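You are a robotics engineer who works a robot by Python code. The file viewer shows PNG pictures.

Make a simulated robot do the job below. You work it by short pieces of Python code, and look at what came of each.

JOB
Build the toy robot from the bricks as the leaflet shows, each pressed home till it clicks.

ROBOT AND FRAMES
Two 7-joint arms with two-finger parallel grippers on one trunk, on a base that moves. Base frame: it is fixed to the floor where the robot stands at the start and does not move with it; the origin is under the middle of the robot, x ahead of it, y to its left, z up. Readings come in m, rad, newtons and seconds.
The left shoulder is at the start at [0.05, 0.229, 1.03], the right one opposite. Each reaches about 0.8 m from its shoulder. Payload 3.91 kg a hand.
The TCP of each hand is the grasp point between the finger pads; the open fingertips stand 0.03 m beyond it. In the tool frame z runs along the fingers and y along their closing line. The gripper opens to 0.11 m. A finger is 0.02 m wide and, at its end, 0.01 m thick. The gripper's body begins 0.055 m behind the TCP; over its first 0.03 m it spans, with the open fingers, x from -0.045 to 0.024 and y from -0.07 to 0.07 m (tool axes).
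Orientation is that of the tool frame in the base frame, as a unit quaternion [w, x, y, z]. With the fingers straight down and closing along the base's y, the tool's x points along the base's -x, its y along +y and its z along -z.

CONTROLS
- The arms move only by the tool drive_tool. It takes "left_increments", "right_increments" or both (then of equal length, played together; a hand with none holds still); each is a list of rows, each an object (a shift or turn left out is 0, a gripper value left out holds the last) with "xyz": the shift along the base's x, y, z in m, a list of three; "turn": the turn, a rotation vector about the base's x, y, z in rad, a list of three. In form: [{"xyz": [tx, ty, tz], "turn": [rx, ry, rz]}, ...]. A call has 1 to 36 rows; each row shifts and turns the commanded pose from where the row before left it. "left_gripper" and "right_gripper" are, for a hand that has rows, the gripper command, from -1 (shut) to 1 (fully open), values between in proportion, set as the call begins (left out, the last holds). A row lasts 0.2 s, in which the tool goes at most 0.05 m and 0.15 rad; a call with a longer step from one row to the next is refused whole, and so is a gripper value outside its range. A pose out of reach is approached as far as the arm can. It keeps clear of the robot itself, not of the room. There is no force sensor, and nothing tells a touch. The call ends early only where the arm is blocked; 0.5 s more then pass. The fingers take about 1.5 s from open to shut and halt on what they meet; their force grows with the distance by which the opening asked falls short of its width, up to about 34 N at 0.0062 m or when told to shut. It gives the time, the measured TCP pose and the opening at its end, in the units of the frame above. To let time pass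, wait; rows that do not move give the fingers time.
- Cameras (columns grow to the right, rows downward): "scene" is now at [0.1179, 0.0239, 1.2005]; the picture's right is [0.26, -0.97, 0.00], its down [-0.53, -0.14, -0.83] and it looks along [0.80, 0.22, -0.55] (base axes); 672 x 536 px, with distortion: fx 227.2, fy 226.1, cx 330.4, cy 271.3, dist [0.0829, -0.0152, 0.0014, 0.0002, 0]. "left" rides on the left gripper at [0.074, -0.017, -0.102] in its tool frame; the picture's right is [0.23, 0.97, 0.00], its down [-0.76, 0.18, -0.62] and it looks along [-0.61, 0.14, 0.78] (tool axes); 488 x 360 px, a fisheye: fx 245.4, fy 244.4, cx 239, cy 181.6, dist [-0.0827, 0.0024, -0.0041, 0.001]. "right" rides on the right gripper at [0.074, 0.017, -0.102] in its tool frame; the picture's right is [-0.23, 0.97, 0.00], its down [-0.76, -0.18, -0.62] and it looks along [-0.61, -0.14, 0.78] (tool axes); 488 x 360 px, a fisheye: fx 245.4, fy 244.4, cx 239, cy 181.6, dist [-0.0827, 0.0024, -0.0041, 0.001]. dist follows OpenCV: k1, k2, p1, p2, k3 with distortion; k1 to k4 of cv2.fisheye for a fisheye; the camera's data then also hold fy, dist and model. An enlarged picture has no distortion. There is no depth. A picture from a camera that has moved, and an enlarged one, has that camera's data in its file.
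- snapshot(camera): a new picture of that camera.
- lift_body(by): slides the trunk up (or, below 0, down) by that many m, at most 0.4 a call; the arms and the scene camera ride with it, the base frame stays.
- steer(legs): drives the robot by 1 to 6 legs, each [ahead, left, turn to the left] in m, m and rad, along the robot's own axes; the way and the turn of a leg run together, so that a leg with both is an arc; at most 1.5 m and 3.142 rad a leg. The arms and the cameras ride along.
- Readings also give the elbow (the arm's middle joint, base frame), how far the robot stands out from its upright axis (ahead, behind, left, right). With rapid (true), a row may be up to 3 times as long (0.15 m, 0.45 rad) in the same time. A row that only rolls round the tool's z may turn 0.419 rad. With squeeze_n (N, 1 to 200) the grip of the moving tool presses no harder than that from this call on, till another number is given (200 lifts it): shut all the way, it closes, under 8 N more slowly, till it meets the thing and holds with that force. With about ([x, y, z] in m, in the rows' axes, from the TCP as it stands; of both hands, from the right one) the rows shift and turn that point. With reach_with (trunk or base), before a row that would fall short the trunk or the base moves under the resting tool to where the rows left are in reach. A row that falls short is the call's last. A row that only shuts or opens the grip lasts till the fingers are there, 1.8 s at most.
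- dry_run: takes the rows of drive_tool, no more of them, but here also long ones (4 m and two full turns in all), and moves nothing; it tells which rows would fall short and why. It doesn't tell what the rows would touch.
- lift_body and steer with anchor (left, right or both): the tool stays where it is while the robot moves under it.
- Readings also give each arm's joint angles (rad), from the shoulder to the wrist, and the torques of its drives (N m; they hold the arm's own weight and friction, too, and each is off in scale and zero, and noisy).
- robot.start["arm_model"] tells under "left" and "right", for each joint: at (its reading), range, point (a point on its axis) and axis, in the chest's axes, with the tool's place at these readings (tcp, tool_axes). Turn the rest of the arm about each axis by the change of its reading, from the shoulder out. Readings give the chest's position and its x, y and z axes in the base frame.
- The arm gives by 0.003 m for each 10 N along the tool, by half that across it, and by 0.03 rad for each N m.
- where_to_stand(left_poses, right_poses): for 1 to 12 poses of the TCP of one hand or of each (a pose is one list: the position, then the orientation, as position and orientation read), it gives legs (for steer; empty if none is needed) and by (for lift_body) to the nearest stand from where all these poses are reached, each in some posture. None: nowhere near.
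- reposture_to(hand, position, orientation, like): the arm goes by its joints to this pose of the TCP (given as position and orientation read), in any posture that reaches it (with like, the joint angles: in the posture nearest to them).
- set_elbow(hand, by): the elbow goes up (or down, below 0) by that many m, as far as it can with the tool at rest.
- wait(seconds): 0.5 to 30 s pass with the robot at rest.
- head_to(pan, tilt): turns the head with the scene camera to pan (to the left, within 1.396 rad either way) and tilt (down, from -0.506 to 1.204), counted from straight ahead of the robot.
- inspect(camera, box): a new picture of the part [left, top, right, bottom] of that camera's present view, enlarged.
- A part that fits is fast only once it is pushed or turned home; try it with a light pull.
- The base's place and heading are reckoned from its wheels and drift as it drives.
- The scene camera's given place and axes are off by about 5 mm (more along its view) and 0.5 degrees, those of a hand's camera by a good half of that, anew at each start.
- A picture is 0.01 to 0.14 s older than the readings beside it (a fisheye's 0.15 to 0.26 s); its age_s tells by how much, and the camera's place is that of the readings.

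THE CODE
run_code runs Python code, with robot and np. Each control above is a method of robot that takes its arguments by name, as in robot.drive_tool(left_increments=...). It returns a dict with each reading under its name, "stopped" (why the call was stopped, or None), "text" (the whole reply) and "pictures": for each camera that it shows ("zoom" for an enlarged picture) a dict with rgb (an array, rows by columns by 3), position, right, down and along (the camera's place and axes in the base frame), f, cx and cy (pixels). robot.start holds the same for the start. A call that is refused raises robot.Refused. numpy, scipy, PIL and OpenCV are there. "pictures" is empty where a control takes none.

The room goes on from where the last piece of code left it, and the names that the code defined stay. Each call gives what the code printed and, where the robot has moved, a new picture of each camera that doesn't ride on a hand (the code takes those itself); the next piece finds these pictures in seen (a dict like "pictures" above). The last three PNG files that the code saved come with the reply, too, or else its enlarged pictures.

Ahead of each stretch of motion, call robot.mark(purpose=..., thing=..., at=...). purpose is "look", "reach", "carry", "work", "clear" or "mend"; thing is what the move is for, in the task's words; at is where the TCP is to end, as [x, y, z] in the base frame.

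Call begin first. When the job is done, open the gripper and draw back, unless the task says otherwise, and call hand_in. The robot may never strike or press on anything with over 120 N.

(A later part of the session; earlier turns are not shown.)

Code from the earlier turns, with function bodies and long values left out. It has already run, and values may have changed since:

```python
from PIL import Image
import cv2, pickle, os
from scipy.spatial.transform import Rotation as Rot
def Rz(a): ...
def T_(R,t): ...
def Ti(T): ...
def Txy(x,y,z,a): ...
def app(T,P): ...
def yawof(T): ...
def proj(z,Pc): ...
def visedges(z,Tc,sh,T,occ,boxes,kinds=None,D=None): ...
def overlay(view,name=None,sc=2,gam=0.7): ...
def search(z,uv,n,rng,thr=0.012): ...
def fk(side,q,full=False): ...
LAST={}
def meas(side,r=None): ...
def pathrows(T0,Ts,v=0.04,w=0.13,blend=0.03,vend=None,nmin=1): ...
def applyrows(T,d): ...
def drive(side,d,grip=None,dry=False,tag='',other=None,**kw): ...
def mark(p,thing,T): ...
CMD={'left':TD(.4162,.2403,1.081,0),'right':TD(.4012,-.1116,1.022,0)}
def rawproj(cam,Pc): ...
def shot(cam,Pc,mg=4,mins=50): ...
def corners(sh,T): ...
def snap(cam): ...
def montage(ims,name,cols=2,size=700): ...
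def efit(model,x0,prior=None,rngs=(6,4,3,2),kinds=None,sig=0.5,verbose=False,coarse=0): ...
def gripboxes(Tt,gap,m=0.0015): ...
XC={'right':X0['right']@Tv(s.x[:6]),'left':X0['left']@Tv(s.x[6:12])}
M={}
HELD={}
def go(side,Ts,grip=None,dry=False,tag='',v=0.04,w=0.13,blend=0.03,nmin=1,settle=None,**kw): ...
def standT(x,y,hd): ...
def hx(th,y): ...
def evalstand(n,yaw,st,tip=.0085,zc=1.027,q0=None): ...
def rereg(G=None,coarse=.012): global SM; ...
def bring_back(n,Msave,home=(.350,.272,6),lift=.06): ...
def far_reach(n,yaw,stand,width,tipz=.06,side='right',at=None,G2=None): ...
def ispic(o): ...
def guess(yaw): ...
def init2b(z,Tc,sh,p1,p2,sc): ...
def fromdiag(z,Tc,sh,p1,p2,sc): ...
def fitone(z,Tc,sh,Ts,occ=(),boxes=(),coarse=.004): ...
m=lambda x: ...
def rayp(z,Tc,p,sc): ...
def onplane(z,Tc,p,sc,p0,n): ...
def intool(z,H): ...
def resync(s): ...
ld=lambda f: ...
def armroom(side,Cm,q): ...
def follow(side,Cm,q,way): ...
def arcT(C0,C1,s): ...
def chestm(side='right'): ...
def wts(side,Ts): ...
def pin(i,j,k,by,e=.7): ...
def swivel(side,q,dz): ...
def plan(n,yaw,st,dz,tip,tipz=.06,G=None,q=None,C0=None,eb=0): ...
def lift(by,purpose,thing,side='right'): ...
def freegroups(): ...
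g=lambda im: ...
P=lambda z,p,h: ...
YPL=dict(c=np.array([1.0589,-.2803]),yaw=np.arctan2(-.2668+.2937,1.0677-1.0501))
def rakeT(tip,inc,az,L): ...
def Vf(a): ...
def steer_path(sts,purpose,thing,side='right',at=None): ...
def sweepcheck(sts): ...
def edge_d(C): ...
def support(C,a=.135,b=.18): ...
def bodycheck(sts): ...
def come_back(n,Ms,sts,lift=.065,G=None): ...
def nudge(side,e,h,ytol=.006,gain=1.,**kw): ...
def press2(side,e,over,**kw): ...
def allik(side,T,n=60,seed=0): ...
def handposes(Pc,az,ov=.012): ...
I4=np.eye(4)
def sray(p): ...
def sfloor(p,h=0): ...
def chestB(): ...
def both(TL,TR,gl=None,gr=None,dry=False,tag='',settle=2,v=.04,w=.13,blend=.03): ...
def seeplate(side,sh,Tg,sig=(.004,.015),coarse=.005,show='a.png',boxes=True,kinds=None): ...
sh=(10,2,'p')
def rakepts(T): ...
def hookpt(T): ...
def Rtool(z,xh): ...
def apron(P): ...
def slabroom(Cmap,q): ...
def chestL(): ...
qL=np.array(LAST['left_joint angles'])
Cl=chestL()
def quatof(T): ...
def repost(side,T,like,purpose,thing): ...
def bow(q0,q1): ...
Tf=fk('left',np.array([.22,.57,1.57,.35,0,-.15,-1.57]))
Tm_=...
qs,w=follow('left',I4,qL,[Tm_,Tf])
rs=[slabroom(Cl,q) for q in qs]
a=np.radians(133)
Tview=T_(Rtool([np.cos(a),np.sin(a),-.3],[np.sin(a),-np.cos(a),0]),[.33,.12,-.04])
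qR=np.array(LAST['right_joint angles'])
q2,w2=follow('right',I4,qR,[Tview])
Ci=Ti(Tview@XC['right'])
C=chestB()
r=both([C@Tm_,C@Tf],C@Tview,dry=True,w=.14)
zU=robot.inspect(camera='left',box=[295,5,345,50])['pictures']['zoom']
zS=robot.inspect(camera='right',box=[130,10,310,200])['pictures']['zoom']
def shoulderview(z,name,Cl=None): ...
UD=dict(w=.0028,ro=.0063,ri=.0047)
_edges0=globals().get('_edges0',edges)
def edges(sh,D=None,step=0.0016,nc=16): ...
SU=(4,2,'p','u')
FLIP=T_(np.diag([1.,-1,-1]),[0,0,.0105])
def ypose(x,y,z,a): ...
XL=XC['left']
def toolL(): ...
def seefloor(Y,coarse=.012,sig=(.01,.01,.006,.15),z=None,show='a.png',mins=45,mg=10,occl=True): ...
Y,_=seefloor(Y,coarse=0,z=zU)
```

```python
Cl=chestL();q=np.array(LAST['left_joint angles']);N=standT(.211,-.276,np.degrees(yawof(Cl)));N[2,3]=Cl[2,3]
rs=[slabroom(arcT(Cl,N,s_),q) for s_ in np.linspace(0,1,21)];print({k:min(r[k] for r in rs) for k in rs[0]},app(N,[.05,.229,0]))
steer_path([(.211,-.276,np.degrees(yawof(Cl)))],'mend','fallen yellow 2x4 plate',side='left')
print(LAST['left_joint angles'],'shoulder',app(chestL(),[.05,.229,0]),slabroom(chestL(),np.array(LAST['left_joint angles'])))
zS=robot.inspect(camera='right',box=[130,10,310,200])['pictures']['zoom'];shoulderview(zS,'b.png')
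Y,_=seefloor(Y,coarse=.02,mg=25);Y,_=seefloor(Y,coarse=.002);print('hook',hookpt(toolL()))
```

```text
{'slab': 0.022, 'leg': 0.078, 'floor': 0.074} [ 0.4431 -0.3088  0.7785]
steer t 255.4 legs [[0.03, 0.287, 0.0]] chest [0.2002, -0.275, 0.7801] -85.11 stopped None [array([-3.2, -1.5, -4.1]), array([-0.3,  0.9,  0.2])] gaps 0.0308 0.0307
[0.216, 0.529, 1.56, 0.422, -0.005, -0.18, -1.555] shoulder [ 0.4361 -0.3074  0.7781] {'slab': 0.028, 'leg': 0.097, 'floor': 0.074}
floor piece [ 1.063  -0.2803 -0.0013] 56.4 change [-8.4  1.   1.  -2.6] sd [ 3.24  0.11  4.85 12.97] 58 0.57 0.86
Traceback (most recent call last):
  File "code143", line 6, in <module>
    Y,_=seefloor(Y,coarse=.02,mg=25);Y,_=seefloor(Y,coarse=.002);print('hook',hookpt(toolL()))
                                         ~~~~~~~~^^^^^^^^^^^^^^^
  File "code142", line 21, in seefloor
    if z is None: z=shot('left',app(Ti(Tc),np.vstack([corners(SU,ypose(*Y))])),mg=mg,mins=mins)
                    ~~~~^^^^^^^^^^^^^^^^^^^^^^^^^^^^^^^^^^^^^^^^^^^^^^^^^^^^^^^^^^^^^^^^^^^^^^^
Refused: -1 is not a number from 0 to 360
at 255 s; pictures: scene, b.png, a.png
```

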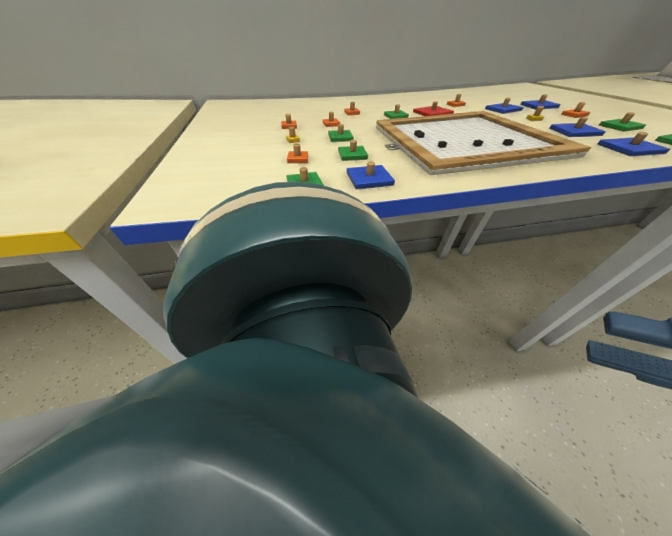

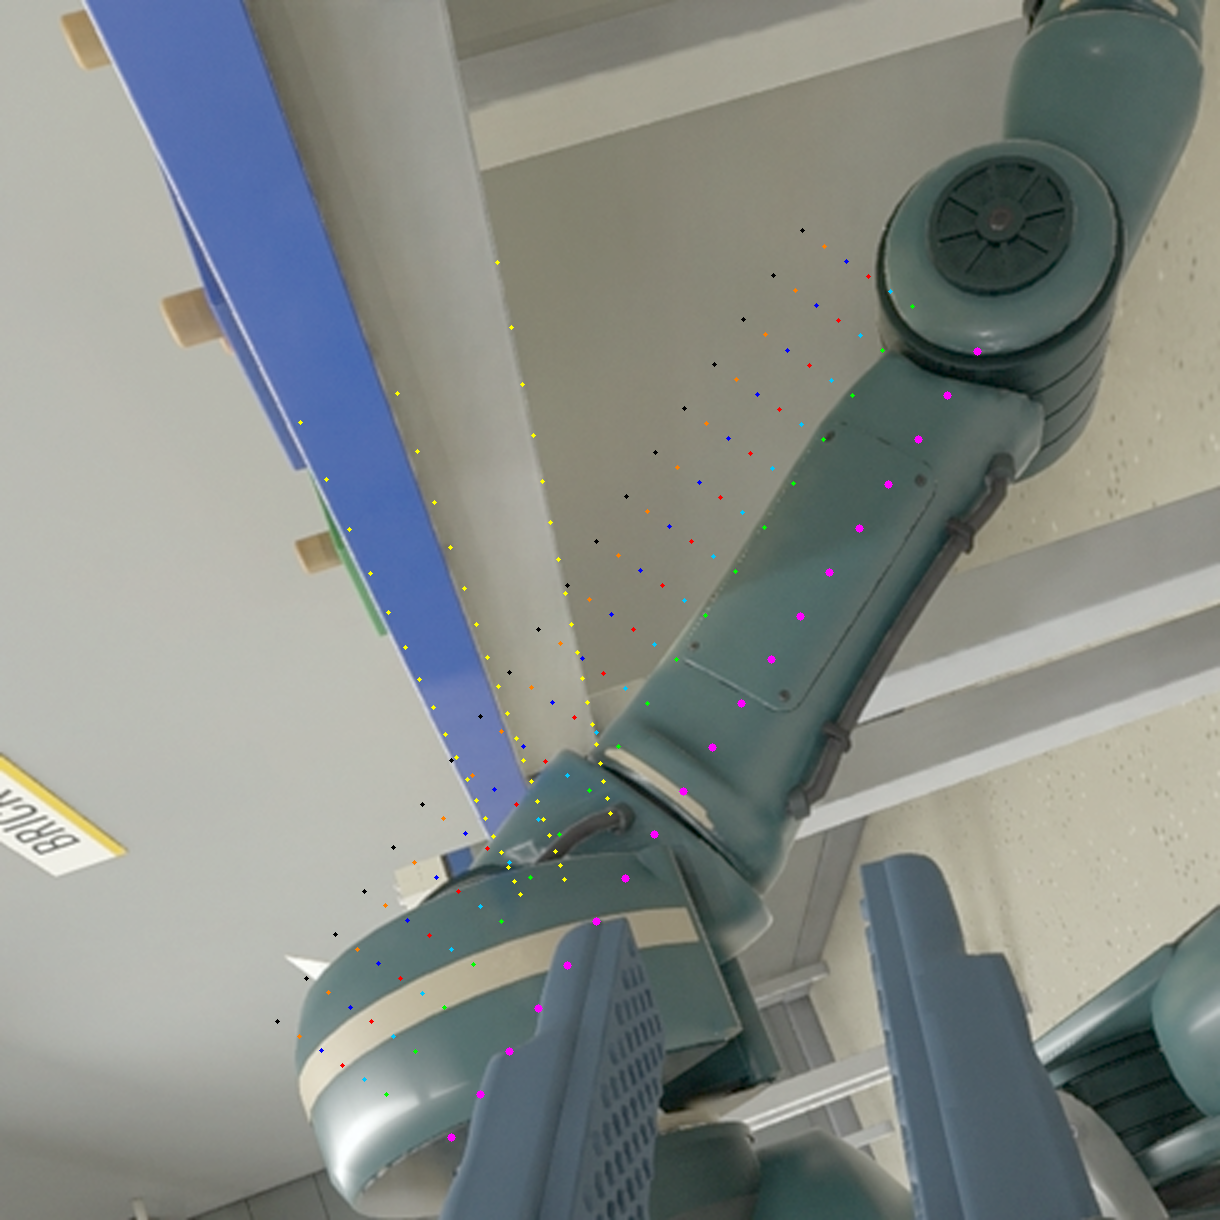

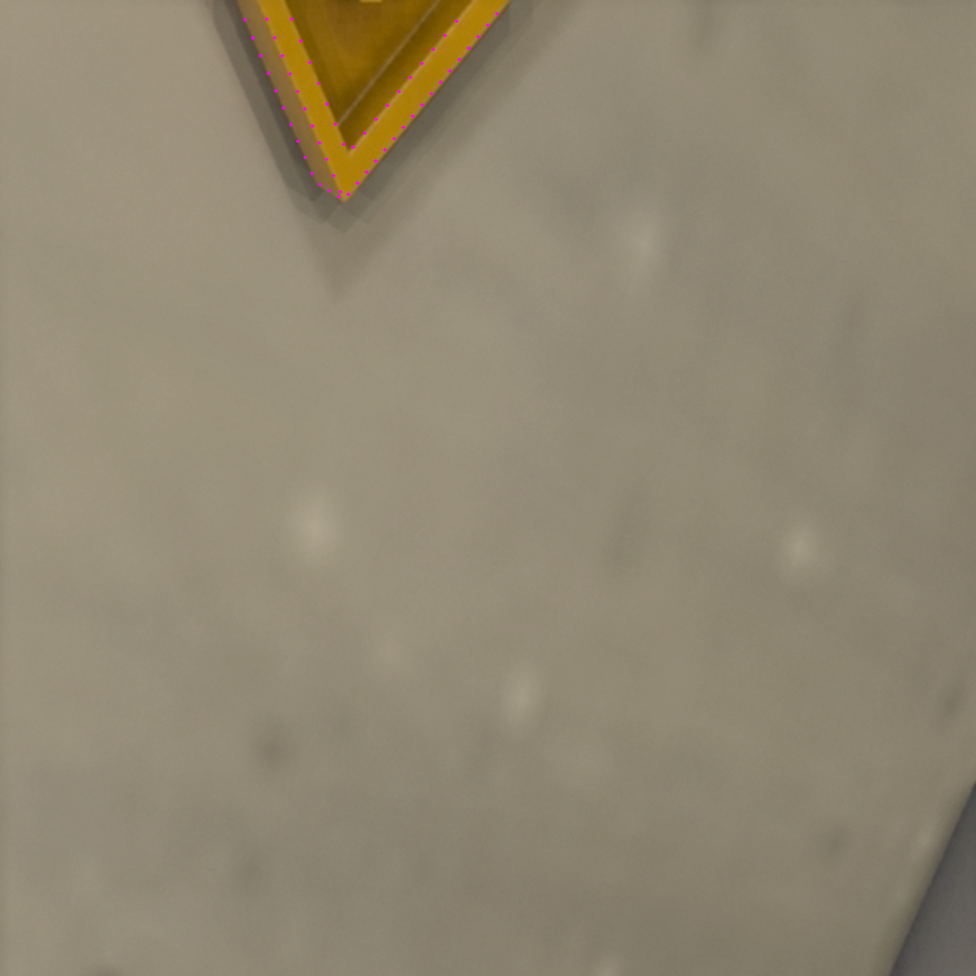

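```python
def socket(Y,sx=-1,sy=1): return app(Txy(*Y),[sx*.024,sy*.008,0])
print('socket',socket(Y))
qn=np.array(LAST['left_joint angles']);qh=np.array([.046,.522,1.57,.35,0,-.15,-1.57])
C=chestB();Th=CMD['left']@Ti(fk('left',qn))@fk('left',qh);Th=C@fk('left',qh);print(hookpt(chestL()@fk('left',qh)),slabroom(chestL(),qh))
r=go('left',Th,dry=True,v=.025)
if 'short' not in r['text']:
    mark('mend','fallen yellow 2x4 plate',Th);go('left',Th,v=.025,tag='hover')
    print(LAST['left_joint angles'],LAST['chest position'],slabroom(chestL(),np.array(LAST['left_joint angles'])))
    Y,z_=seefloor(Y,coarse=.01,mg=20);Y,z_=seefloor(Y,coarse=.002);print('hook',hookpt(toolL()),'socket',socket(Y))
    Pl=seeplate('left',sh,HELD['left']['T'],sig=(.002,.02),coarse=.002,show='b.png',boxes=False)
```

```text
socket [ 1.0431 -0.2959 -0.0013]
[ 1.0567 -0.294   0.0267] {'slab': 0.03, 'leg': 0.068, 'floor': 0.027}
dry 8 every row is in reach
hover t 257.9 cmd [ 0.9475 -0.2892  0.171 ] meas-cmd mm [-1.1 -1.8 -4.5] mrad [3.8 3.6 1.7] gap 0.0308
[0.049, 0.539, 1.566, 0.298, -0.059, -0.117, -1.51] [0.2004, -0.2751, 0.7801] {'slab': 0.028, 'leg': 0.068, 'floor': 0.022}
floor piece [ 1.0657 -0.2816 -0.0034] 56.6 change [ 2.6 -1.3 -2.2  3.3] sd [0.35 0.11 0.4  2.84] 415 0.36 0.85
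floor piece [ 1.0651 -0.2815 -0.0025] 56.6 change [-0.6  0.1  0.9 -0. ] sd [0.28 0.09 0.32 2.26] 414 0.42 0.83
hook [ 1.0551 -0.295   0.0238] socket [ 1.0452 -0.2971 -0.0025]
seeplate change [ 0.52  0.04 -0.06 -0.73 -1.07  0.88] sd [0.26 0.03 0.09 1.87 0.63 0.52] 912 0.29 0.95
at 258 s; pictures: scene, a.png, b.png
```

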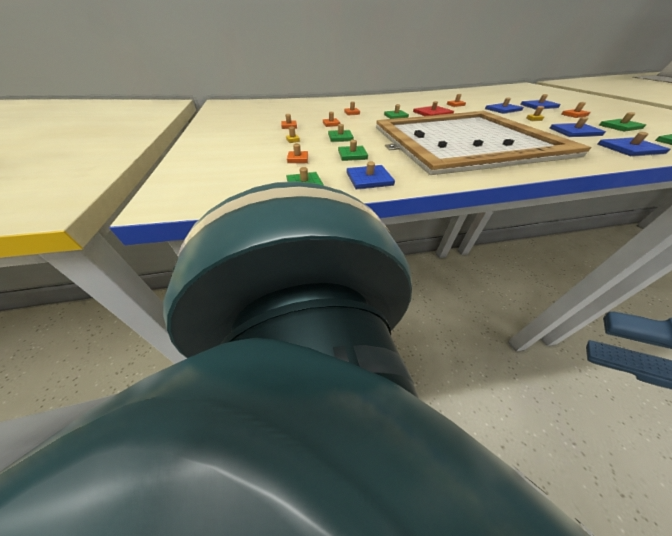

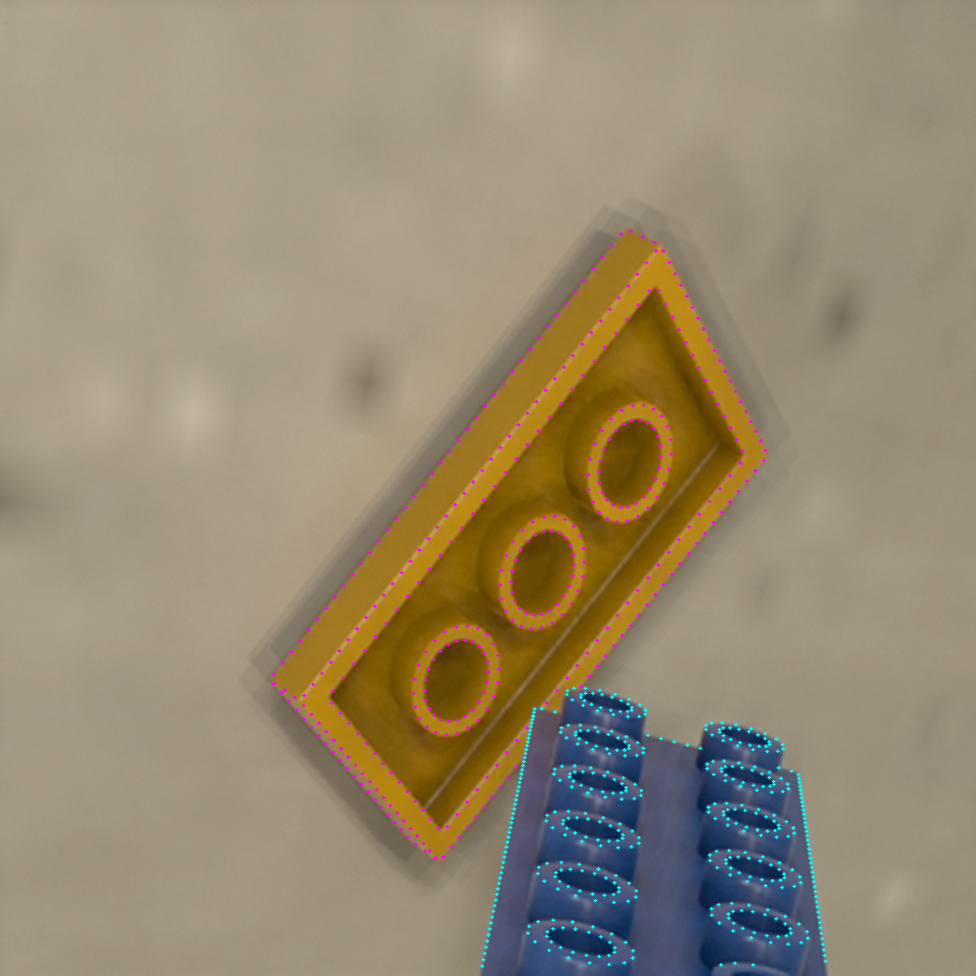

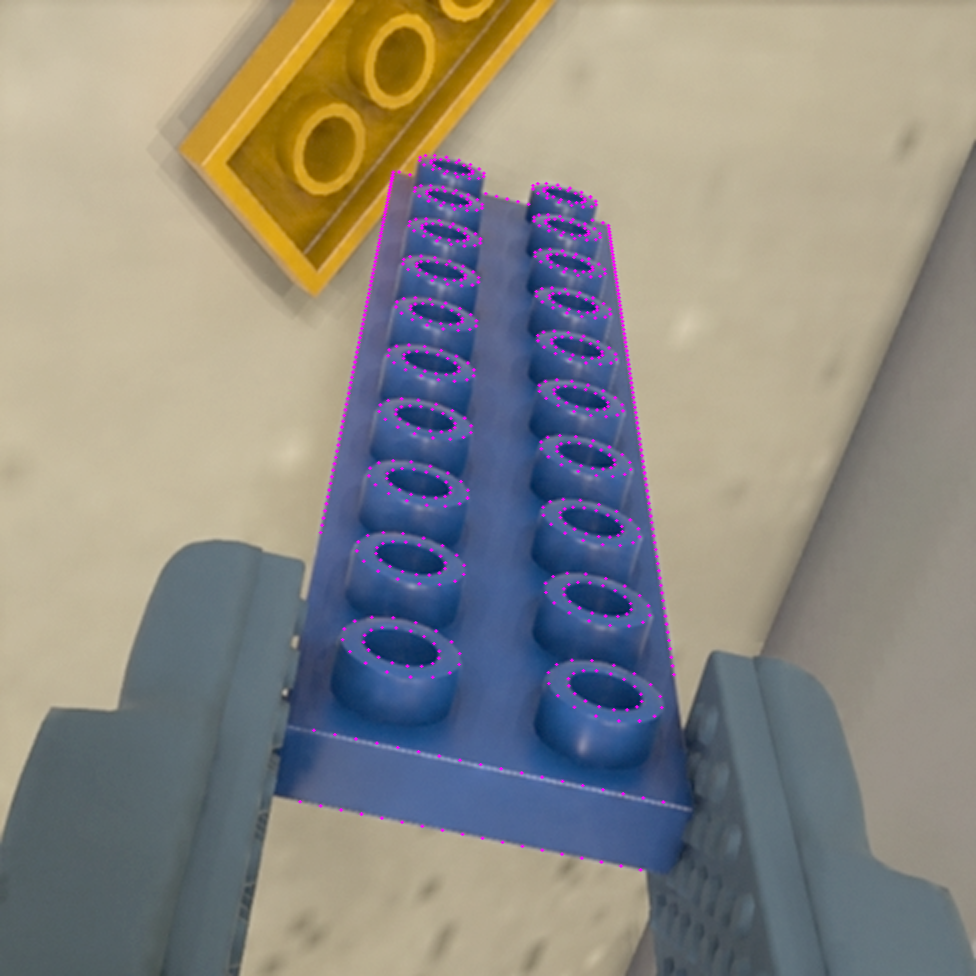

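```python
HELD['left']['T']=Pl@Txy(-.0002,0,0,0);RK=HELD['left']['T']
Cl=chestL();steer_path([(Cl[0,3]+.02,Cl[1,3],np.degrees(yawof(Cl)))],'mend','fallen yellow 2x4 plate',side='left')
print(LAST['left_joint angles'],'shoulder',app(chestL(),[.05,.229,0]),slabroom(chestL(),np.array(LAST['left_joint angles'])))
zS=robot.inspect(camera='right',box=[130,10,310,200])['pictures']['zoom'];shoulderview(zS,'b.png')
Y,_=seefloor(Y,coarse=.008,mg=20);Y,_=seefloor(Y,coarse=.002);print('hook',hookpt(toolL()),'socket',socket(Y))
```

```text
steer t 258.9 legs [[0.002, 0.02, 0.0]] chest [0.2205, -0.2744, 0.78] -85.1 stopped None [array([-2.2, -2. , -4.3]), array([0.6, 1. , 0.5])] gaps 0.0308 0.0307
[0.049, 0.539, 1.566, 0.298, -0.058, -0.119, -1.511] shoulder [ 0.4564 -0.307   0.778 ] {'slab': 0.012, 'leg': 0.068, 'floor': 0.021}
floor piece [ 1.0638 -0.2809 -0.0013] 56.5 change [-1.3  0.6  1.2 -1.2] sd [0.31 0.1  0.4  2.66] 412 0.33 0.82
floor piece [ 1.0636 -0.2809 -0.001 ] 56.5 change [-0.3  0.1  0.3  0.4] sd [0.25 0.08 0.32 2.16] 421 0.38 0.83
hook [ 1.074  -0.295   0.0238] socket [ 1.0437 -0.2965 -0.001 ]
at 259 s; pictures: scene, b.png, a.png
```

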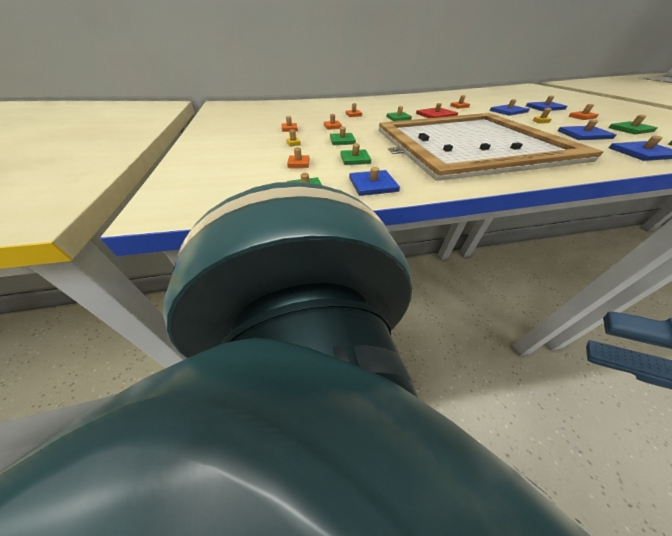

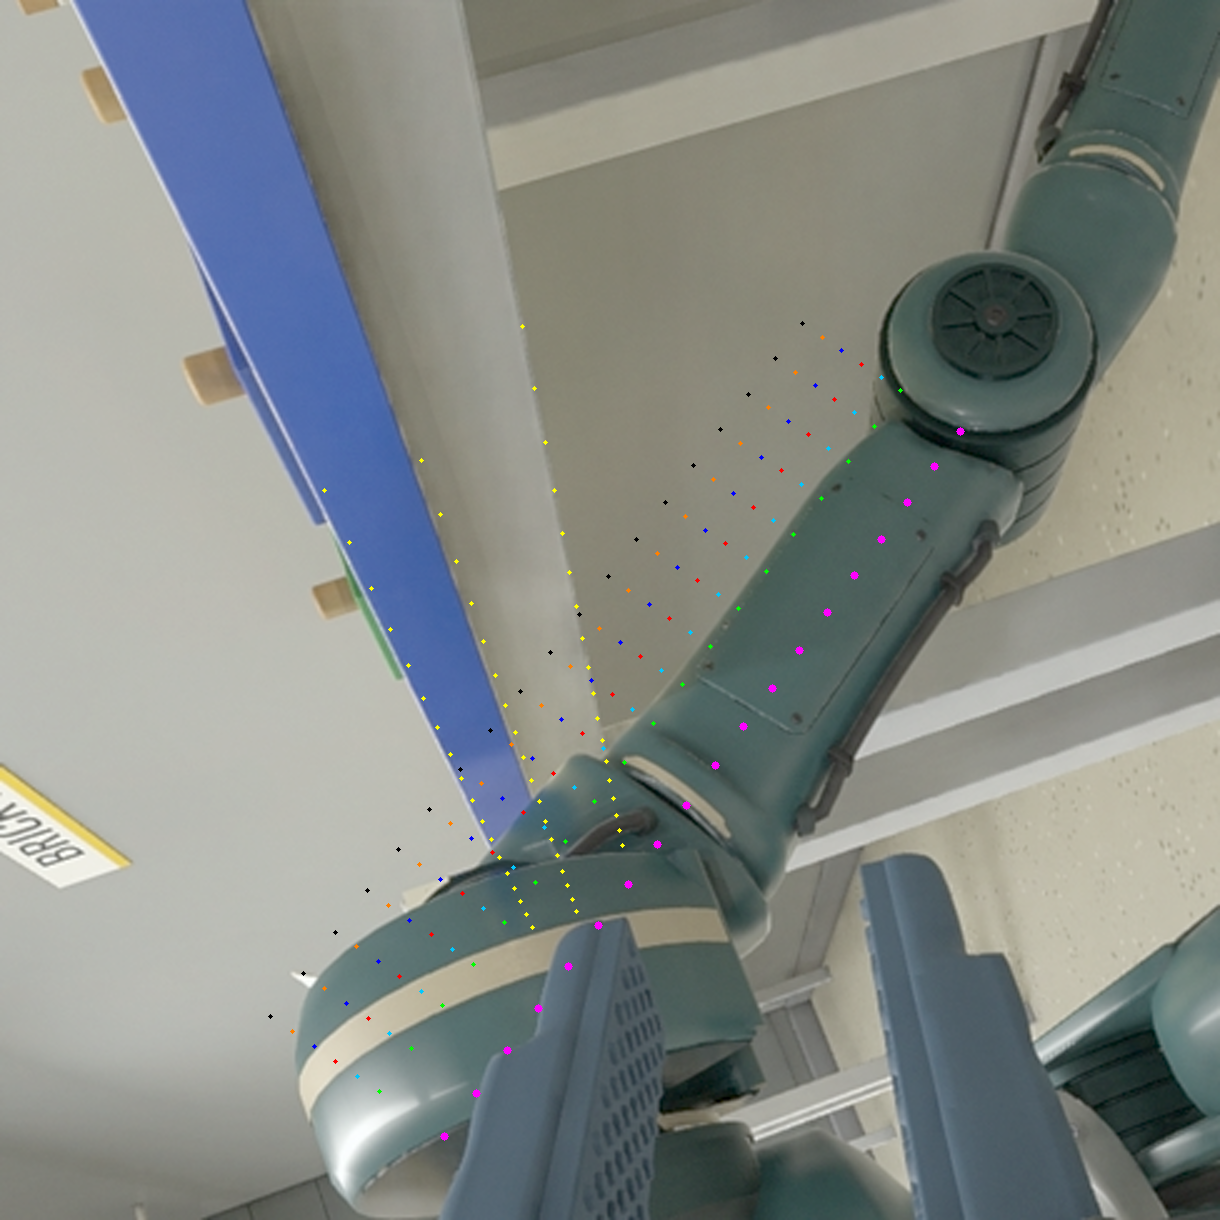

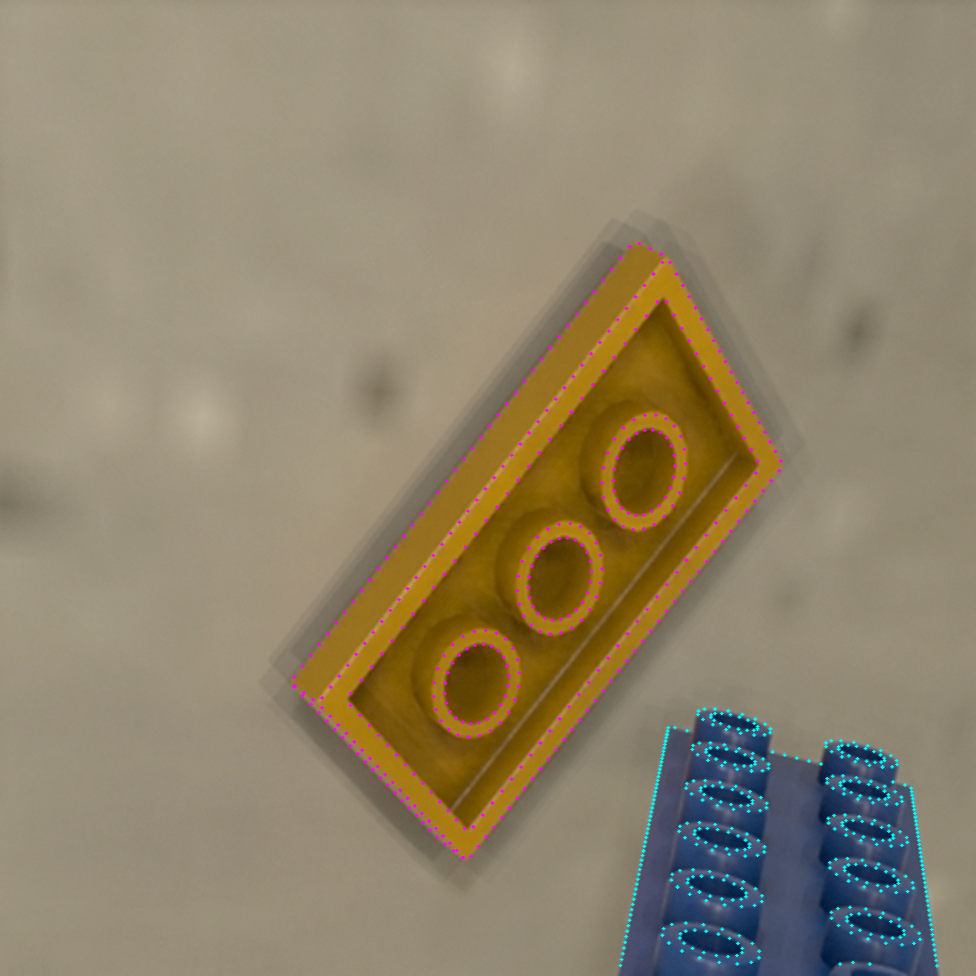

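```python
def hookrows(targets,dinc=0.,droll=0.,v=.008,nmin=1):
    """rows that take the hook point (as read) through the targets (map x,y; height as read), steepening the rake by dinc"""
    T=toolL();h=hookpt(T);hl=app(Ti(T),h);ax=np.cross([0,0,1.],T[:3,2]);ax/=np.linalg.norm(ax);way=[];R=M['left'][:3,:3]
    for i,t in enumerate(targets):
        f=(i+1)/len(targets);dR=Rot.from_rotvec(ax*dinc*f).as_matrix()@Rot.from_rotvec(T[:3,2]*droll*f).as_matrix();Rn=dR@T[:3,:3];p=np.array(t)-Rn@hl
        way.append(T_(R@dR@R.T@CMD['left'][:3,:3],CMD['left'][:3,3]+R@(p-T[:3,3])))
    return pathrows(CMD['left'],way,v=v,w=.1,blend=.002,nmin=nmin)
def state():
    q=np.array(LAST['left_joint angles']);print('  q',q,'gap',LAST['left_finger_gap'],'room',slabroom(chestL(),q),'incl',round(np.degrees(np.arcsin(-toolL()[2,2])),1),'tau',LAST['left_joint torques'])
def rel(Y):
    h=hookpt(toolL());l=app(Ti(Txy(*Y)),h);print('  hook',h,'in the piece frame mm',np.round(l*1e3,1),'above rim',round((l[2]-.0105)*1e3,1));return l
tgt=socket(Y)+[-.0005,.0003,.0135]
d=hookrows([tgt+[.004,0,.003],tgt],dinc=.07);rows=np.vstack([d,np.zeros((2,6))])
r=drive('left',rows,dry=True)
if 'short' not in r['text']:
    mark('mend','fallen yellow 2x4 plate',applyrows(CMD['left'],rows));drive('left',rows,tag='over the hollow');state()
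    Y,_=seefloor(Y,coarse=.004,mg=14);Y,_=seefloor(Y,coarse=0,mg=14);rel(Y)
```

```text
dry 7 every row is in reach
over the hollow t 260.4 cmd [ 0.9466 -0.2896  0.1667] meas-cmd mm [-2.2 -2.2 -4.5] mrad [6.5 4.  4. ] gap 0.0308
  q [ 0.045  0.414  1.548  0.536 -0.049 -0.3   -1.503] gap 0.0308 room {'slab': 0.022, 'leg': 0.07, 'floor': 0.011} incl 52.8 tau [1.52, 11.02, 0.41, 4.39, -0.04, 0.7, -0.1]
floor piece [ 1.0647 -0.2802 -0.0026] 56.9 change [ 1.1  0.7 -1.6  6.1] sd [0.34 0.09 0.39 2.61] 336 0.41 0.86
floor piece [ 1.0646 -0.2802 -0.0025] 56.9 change [-0.   0.   0.1 -0.1] sd [0.33 0.09 0.39 2.58] 336 0.39 0.83
  hook [ 1.0429 -0.2955  0.0121] in the piece frame mm [-24.7   9.8  14.7] above rim 4.2
at 260 s; pictures: scene, a.png
```

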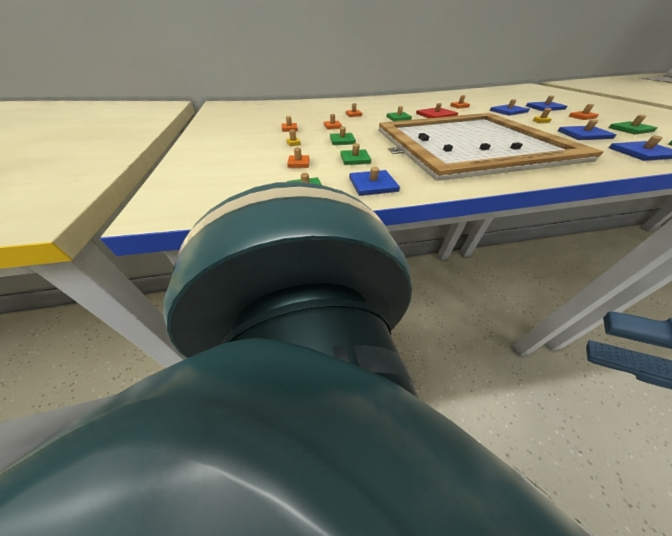

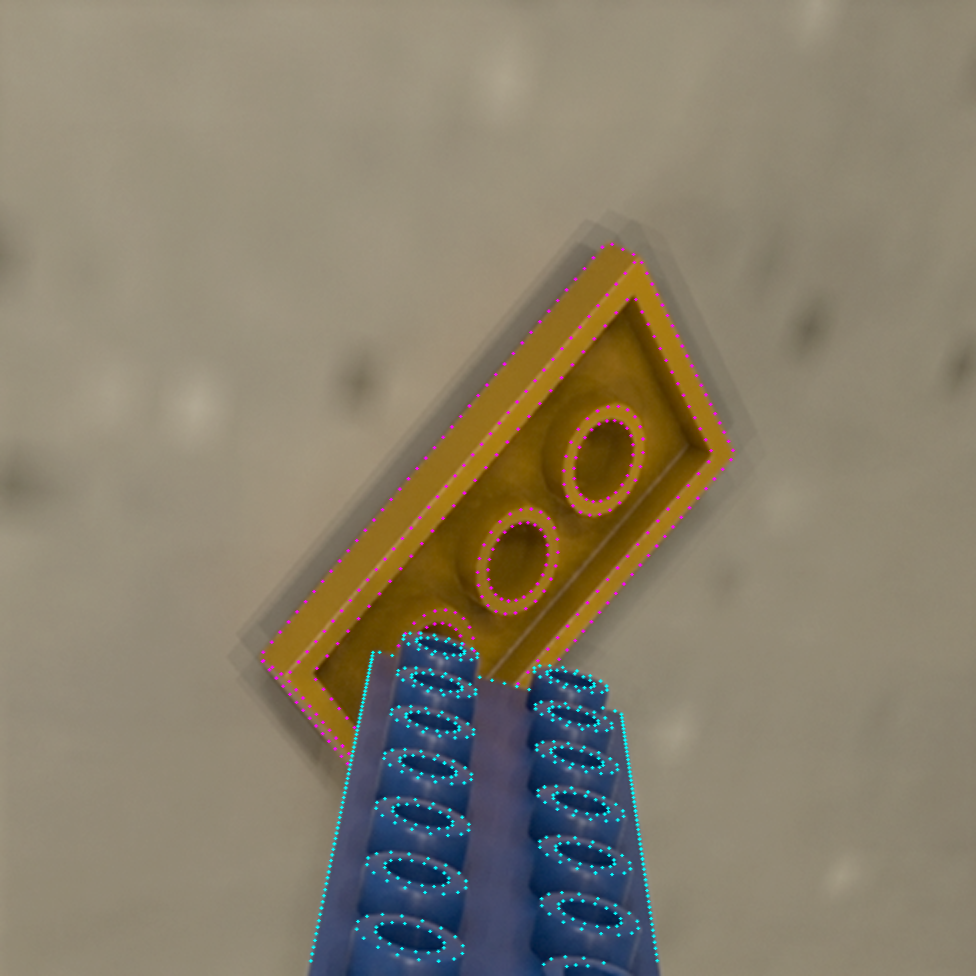

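```python
import io,contextlib
def quiet(f,*a,**k):
    with contextlib.redirect_stdout(io.StringIO()): return f(*a,**k)
T=toolL();Tc=T@XL;zq_=shot('left',app(Ti(Tc),corners(SU,ypose(*Y))),mg=4,mins=45)
def resid(Y,z):
    oth=[((10,2,'p'),T@RK)];idx,P,uv,n,K=visedges(z,Tc,SU,ypose(*Y),oth,[]);off,ok,w=search(z,uv,n,4)
    c=proj(z,app(Ti(Tc),app(ypose(*Y),np.where((K>=7)[:,None],np.c_[np.round(P[:,0]/.016)*.016,0*P[:,0],0*P[:,0]],P*[0,0,1]))));sg=np.sign(((uv-c)*n).sum(1))
    return {int(k):(int((ok&(K==k)).sum()),round(float(np.median((off*sg)[ok&(K==k)])),2)) for k in np.unique(K) if (ok&(K==k)).any()}
for it in range(4):
    Y2,_=quiet(seefloor,Y,coarse=0,z=zq_);r_=resid(Y2,zq_);mmpx=np.linalg.norm(Tc[:3,3]-Y2[:3])/zq_['f']*1.05
    print(np.round(Y2,4),r_,{k:round(v*1e3,2) for k,v in UD.items()})
    UD['w']-=(r_[6][1]-r_[0][1])*mmpx;UD['ro']+=r_[7][1]*mmpx;UD['ri']+=r_[8][1]*mmpx
Y,_=seefloor(Y2,coarse=0,z=zq_);rel(Y)
```

```text
[ 1.0644 -0.2801 -0.0023  0.9922] {0: (92, 0.09), 1: (54, -0.04), 2: (6, 0.29), 6: (70, -0.73), 7: (59, 0.8), 8: (56, 0.08)} {'w': 2.8, 'ro': 6.3, 'ri': 4.7}
[ 1.0643 -0.2801 -0.0022  0.9916] {0: (92, 0.28), 1: (54, -0.56), 2: (6, 0.16), 6: (70, -0.1), 7: (59, -0.14), 8: (56, 0.01)} {'w': np.float64(2.98), 'ro': np.float64(6.48), 'ri': np.float64(4.72)}
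[ 1.064  -0.28   -0.002   0.9903] {0: (92, 0.19), 1: (54, -0.94), 2: (6, -0.11), 6: (70, 0.15), 7: (59, -0.03), 8: (56, -0.08)} {'w': np.float64(3.07), 'ro': np.float64(6.45), 'ri': np.float64(4.72)}
[ 1.0639 -0.28   -0.0019  0.9902] {0: (92, 0.15), 1: (54, -0.99), 2: (6, -0.17), 6: (70, 0.15), 7: (59, 0.02), 8: (56, -0.0)} {'w': np.float64(3.08), 'ro': np.float64(6.44), 'ri': np.float64(4.7)}
floor piece [ 1.0639 -0.28   -0.0019] 56.7 change [-0.  0.  0. -0.] sd [0.23 0.06 0.26 2.03] 335 0.26 0.92
  hook [ 1.0429 -0.2955  0.0121] in the piece frame mm [-24.5   9.1  14. ] above rim 3.5
at 260 s; pictures: a.png
```

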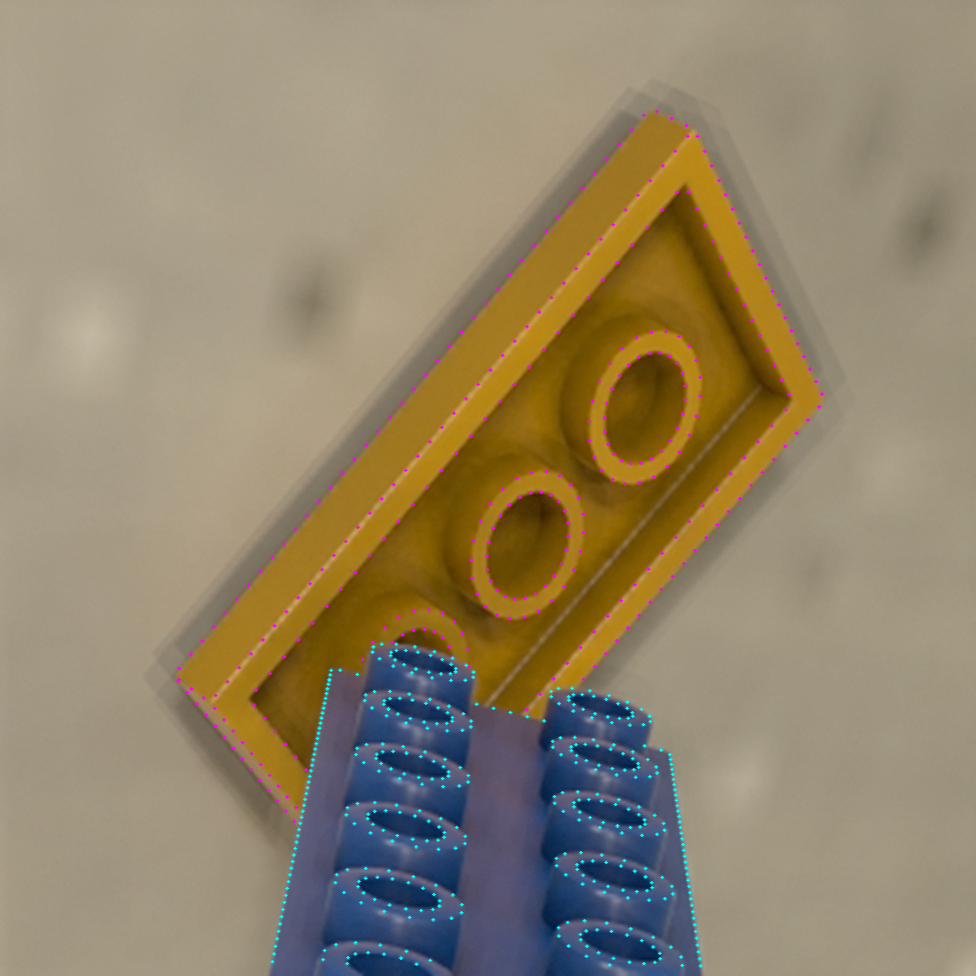

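```python
tgt=app(Txy(*Y),[-.024,.0084,.0105-.0033])
d=hookrows([tgt],v=.004);rows=np.vstack([d,np.zeros((2,6))]);print(np.round(d.sum(0)*1e3,1))
mark('mend','fallen yellow 2x4 plate',applyrows(CMD['left'],rows));drive('left',rows,tag='dip');state()
Y,_=seefloor(Y,coarse=.003,mg=6);rel(Y)
Pl=seeplate('left',sh,RK,sig=(.002,.02),coarse=.002,show='b.png',boxes=False)
```

```text
[ 0.8  0.  -6.8 -0.   0.   0. ]
dip t 261.5 cmd [ 0.9474 -0.2896  0.1599] meas-cmd mm [-2.7 -2.4 -5.5] mrad [6.2 2.6 0.8] gap 0.0308
  q [ 0.047  0.468  1.552  0.414 -0.063 -0.23  -1.492] gap 0.0308 room {'slab': 0.018, 'leg': 0.069, 'floor': 0.004} incl 52.7 tau [1.3, 10.46, 0.19, 4.84, 0.0, 0.56, -0.09]
floor piece [ 1.0639 -0.2804 -0.0021] 56.8 change [ 0.  -0.4 -0.2  0.3] sd [0.26 0.07 0.29 2.17] 317 0.27 0.91
  hook [ 1.0434 -0.296   0.0045] in the piece frame mm [-24.3   8.6   6.6] above rim -3.9
seeplate change [0.13 0.03 0.04 0.13 0.14 0.46] sd [0.26 0.03 0.09 1.86 0.62 0.51] 915 0.29 0.95
at 262 s; pictures: scene, a.png, b.png
```

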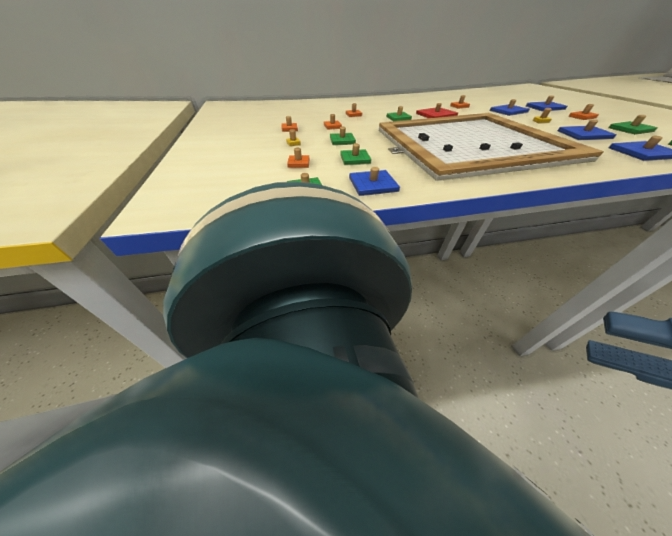

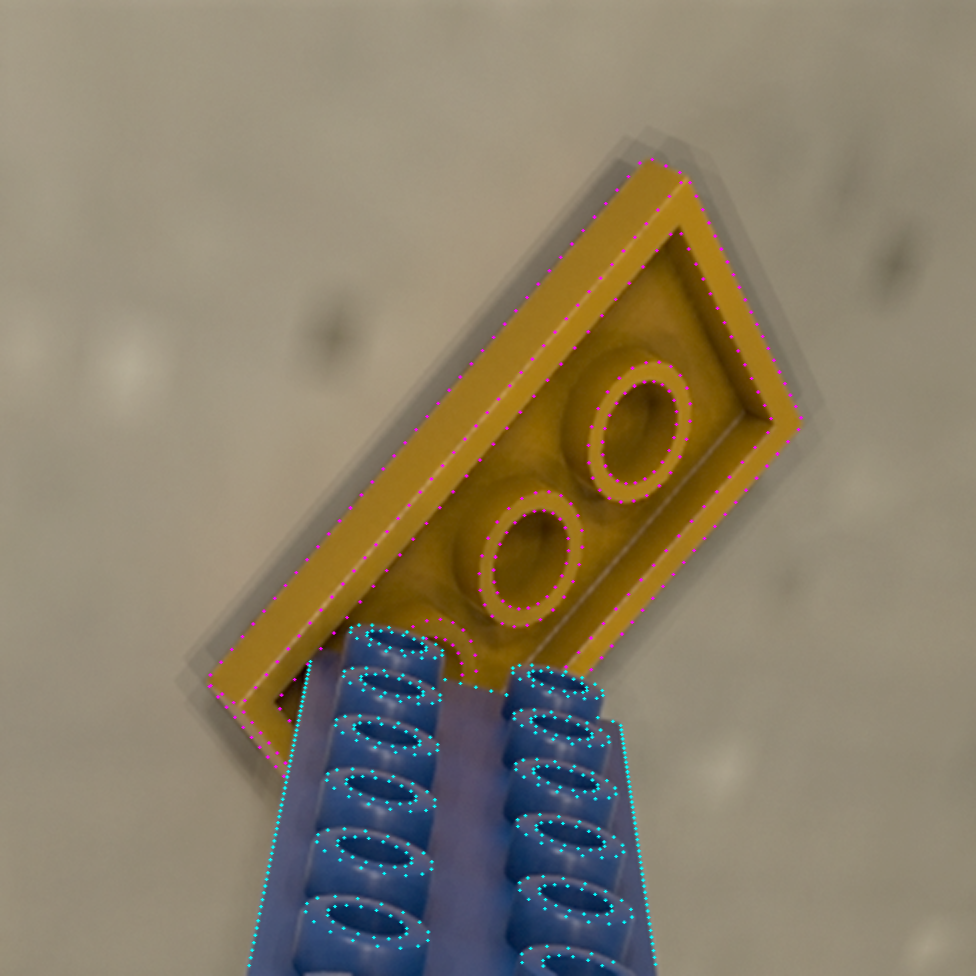

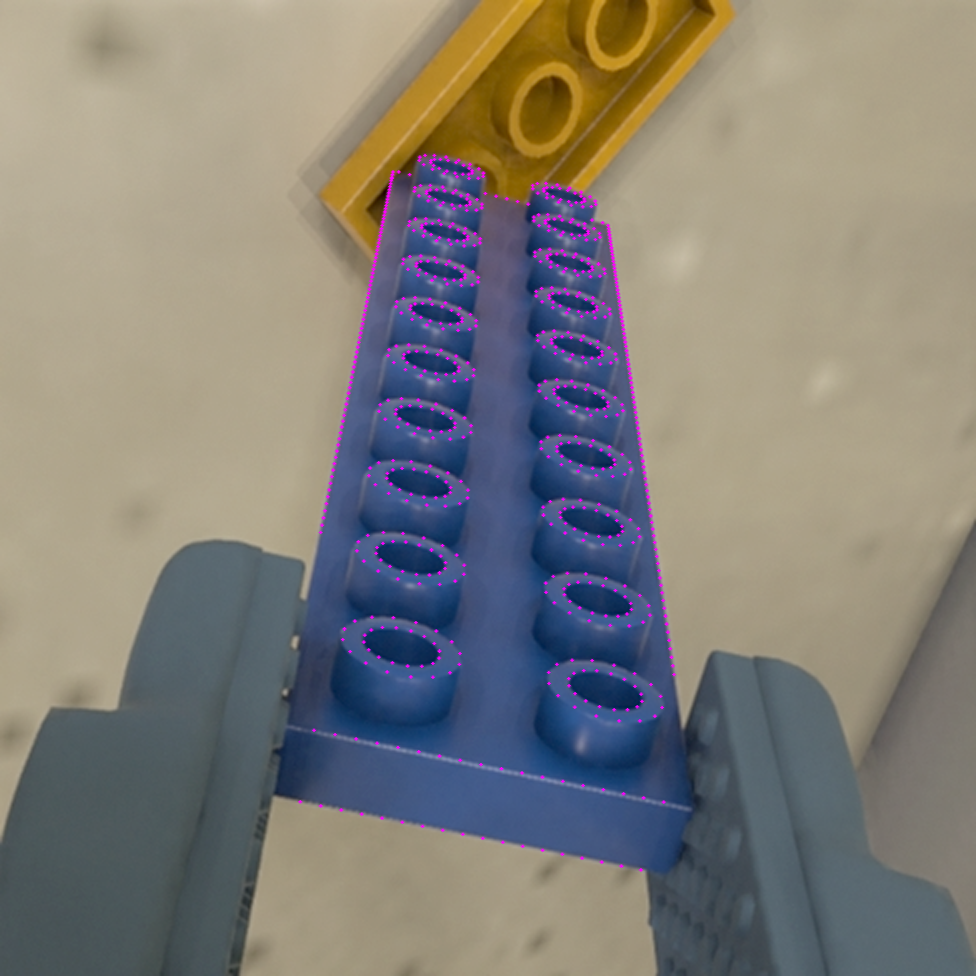

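```python
h=hookpt(toolL());mv=np.array([-.04,-.006,0])
d=hookrows([h+mv],v=.008);rows=np.vstack([d,np.zeros((2,6))]);r=drive('left',rows,dry=True)
assert 'short' not in r['text']
mark('mend','fallen yellow 2x4 plate',applyrows(CMD['left'],rows));drive('left',rows,tag='rake');state()
zc_=robot.inspect(camera='left',box=[190,30,300,140])['pictures']['zoom'];Image.fromarray(cv2.resize(g(zc_['rgb']),None,fx=2,fy=2,interpolation=cv2.INTER_CUBIC)).save('b.png')
def track(Y,l0=(-.025,.009),yaws=range(-40,100,12),show='a.png'):
    """finds the plate, assuming the hook is still in its corner"""
    T=toolL();h=hookpt(T);z=shot('left',app(Ti(T@XL),[[h[0]+a,h[1]+b,0] for a in(-.02,.07) for b in(-.035,.06)]),mg=2,mins=45);best=None
    for a in np.radians(list(yaws)):
        c=h[:2]-Rz(a)[:2,:2]@np.array(l0);Y0=np.array([c[0],c[1],Y[2],a])
        oth=[((10,2,'p'),T@RK,0)];m=lambda x:[(z,T@XL,[(SU,ypose(*(Y0+x)),1)]+oth,[])]
        x,info=efit(m,np.zeros(4),prior=lambda x:x/np.array([.005,.005,.002,.15]),coarse=.004,rngs=(10,6,3))
        if best is None or info['n']*info['inl']>best[0]: best=(info['n']*info['inl'],Y0+x)
    Y,_=seefloor(best[1],coarse=0,z=z,show=show);rel(Y);return Y
Y=track(Y)
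```

```text
dry 9 every row is in reach
rake t 263.4 cmd [ 0.9074 -0.2959  0.1599] meas-cmd mm [-2.2 -2.  -3.9] mrad [6.2 2.6 0.8] gap 0.0308
  q [ 0.04   0.241  1.534  0.768 -0.059 -0.358 -1.48 ] gap 0.0308 room {'slab': 0.034, 'leg': 0.076, 'floor': 0.005} incl 52.7 tau [1.54, 9.41, 0.17, 4.46, 0.02, 0.6, -0.1]
floor piece [ 1.0293 -0.2929 -0.0014] 38.6 change [ 0.1  0.  -0.1 -1.3] sd [0.36 0.1  0.4  2.55] 293 0.19 0.94
  hook [ 1.0039 -0.3016  0.0061] in the piece frame mm [-25.3   9.    7.5] above rim -3.0
at 263 s; pictures: scene, b.png, a.png
```

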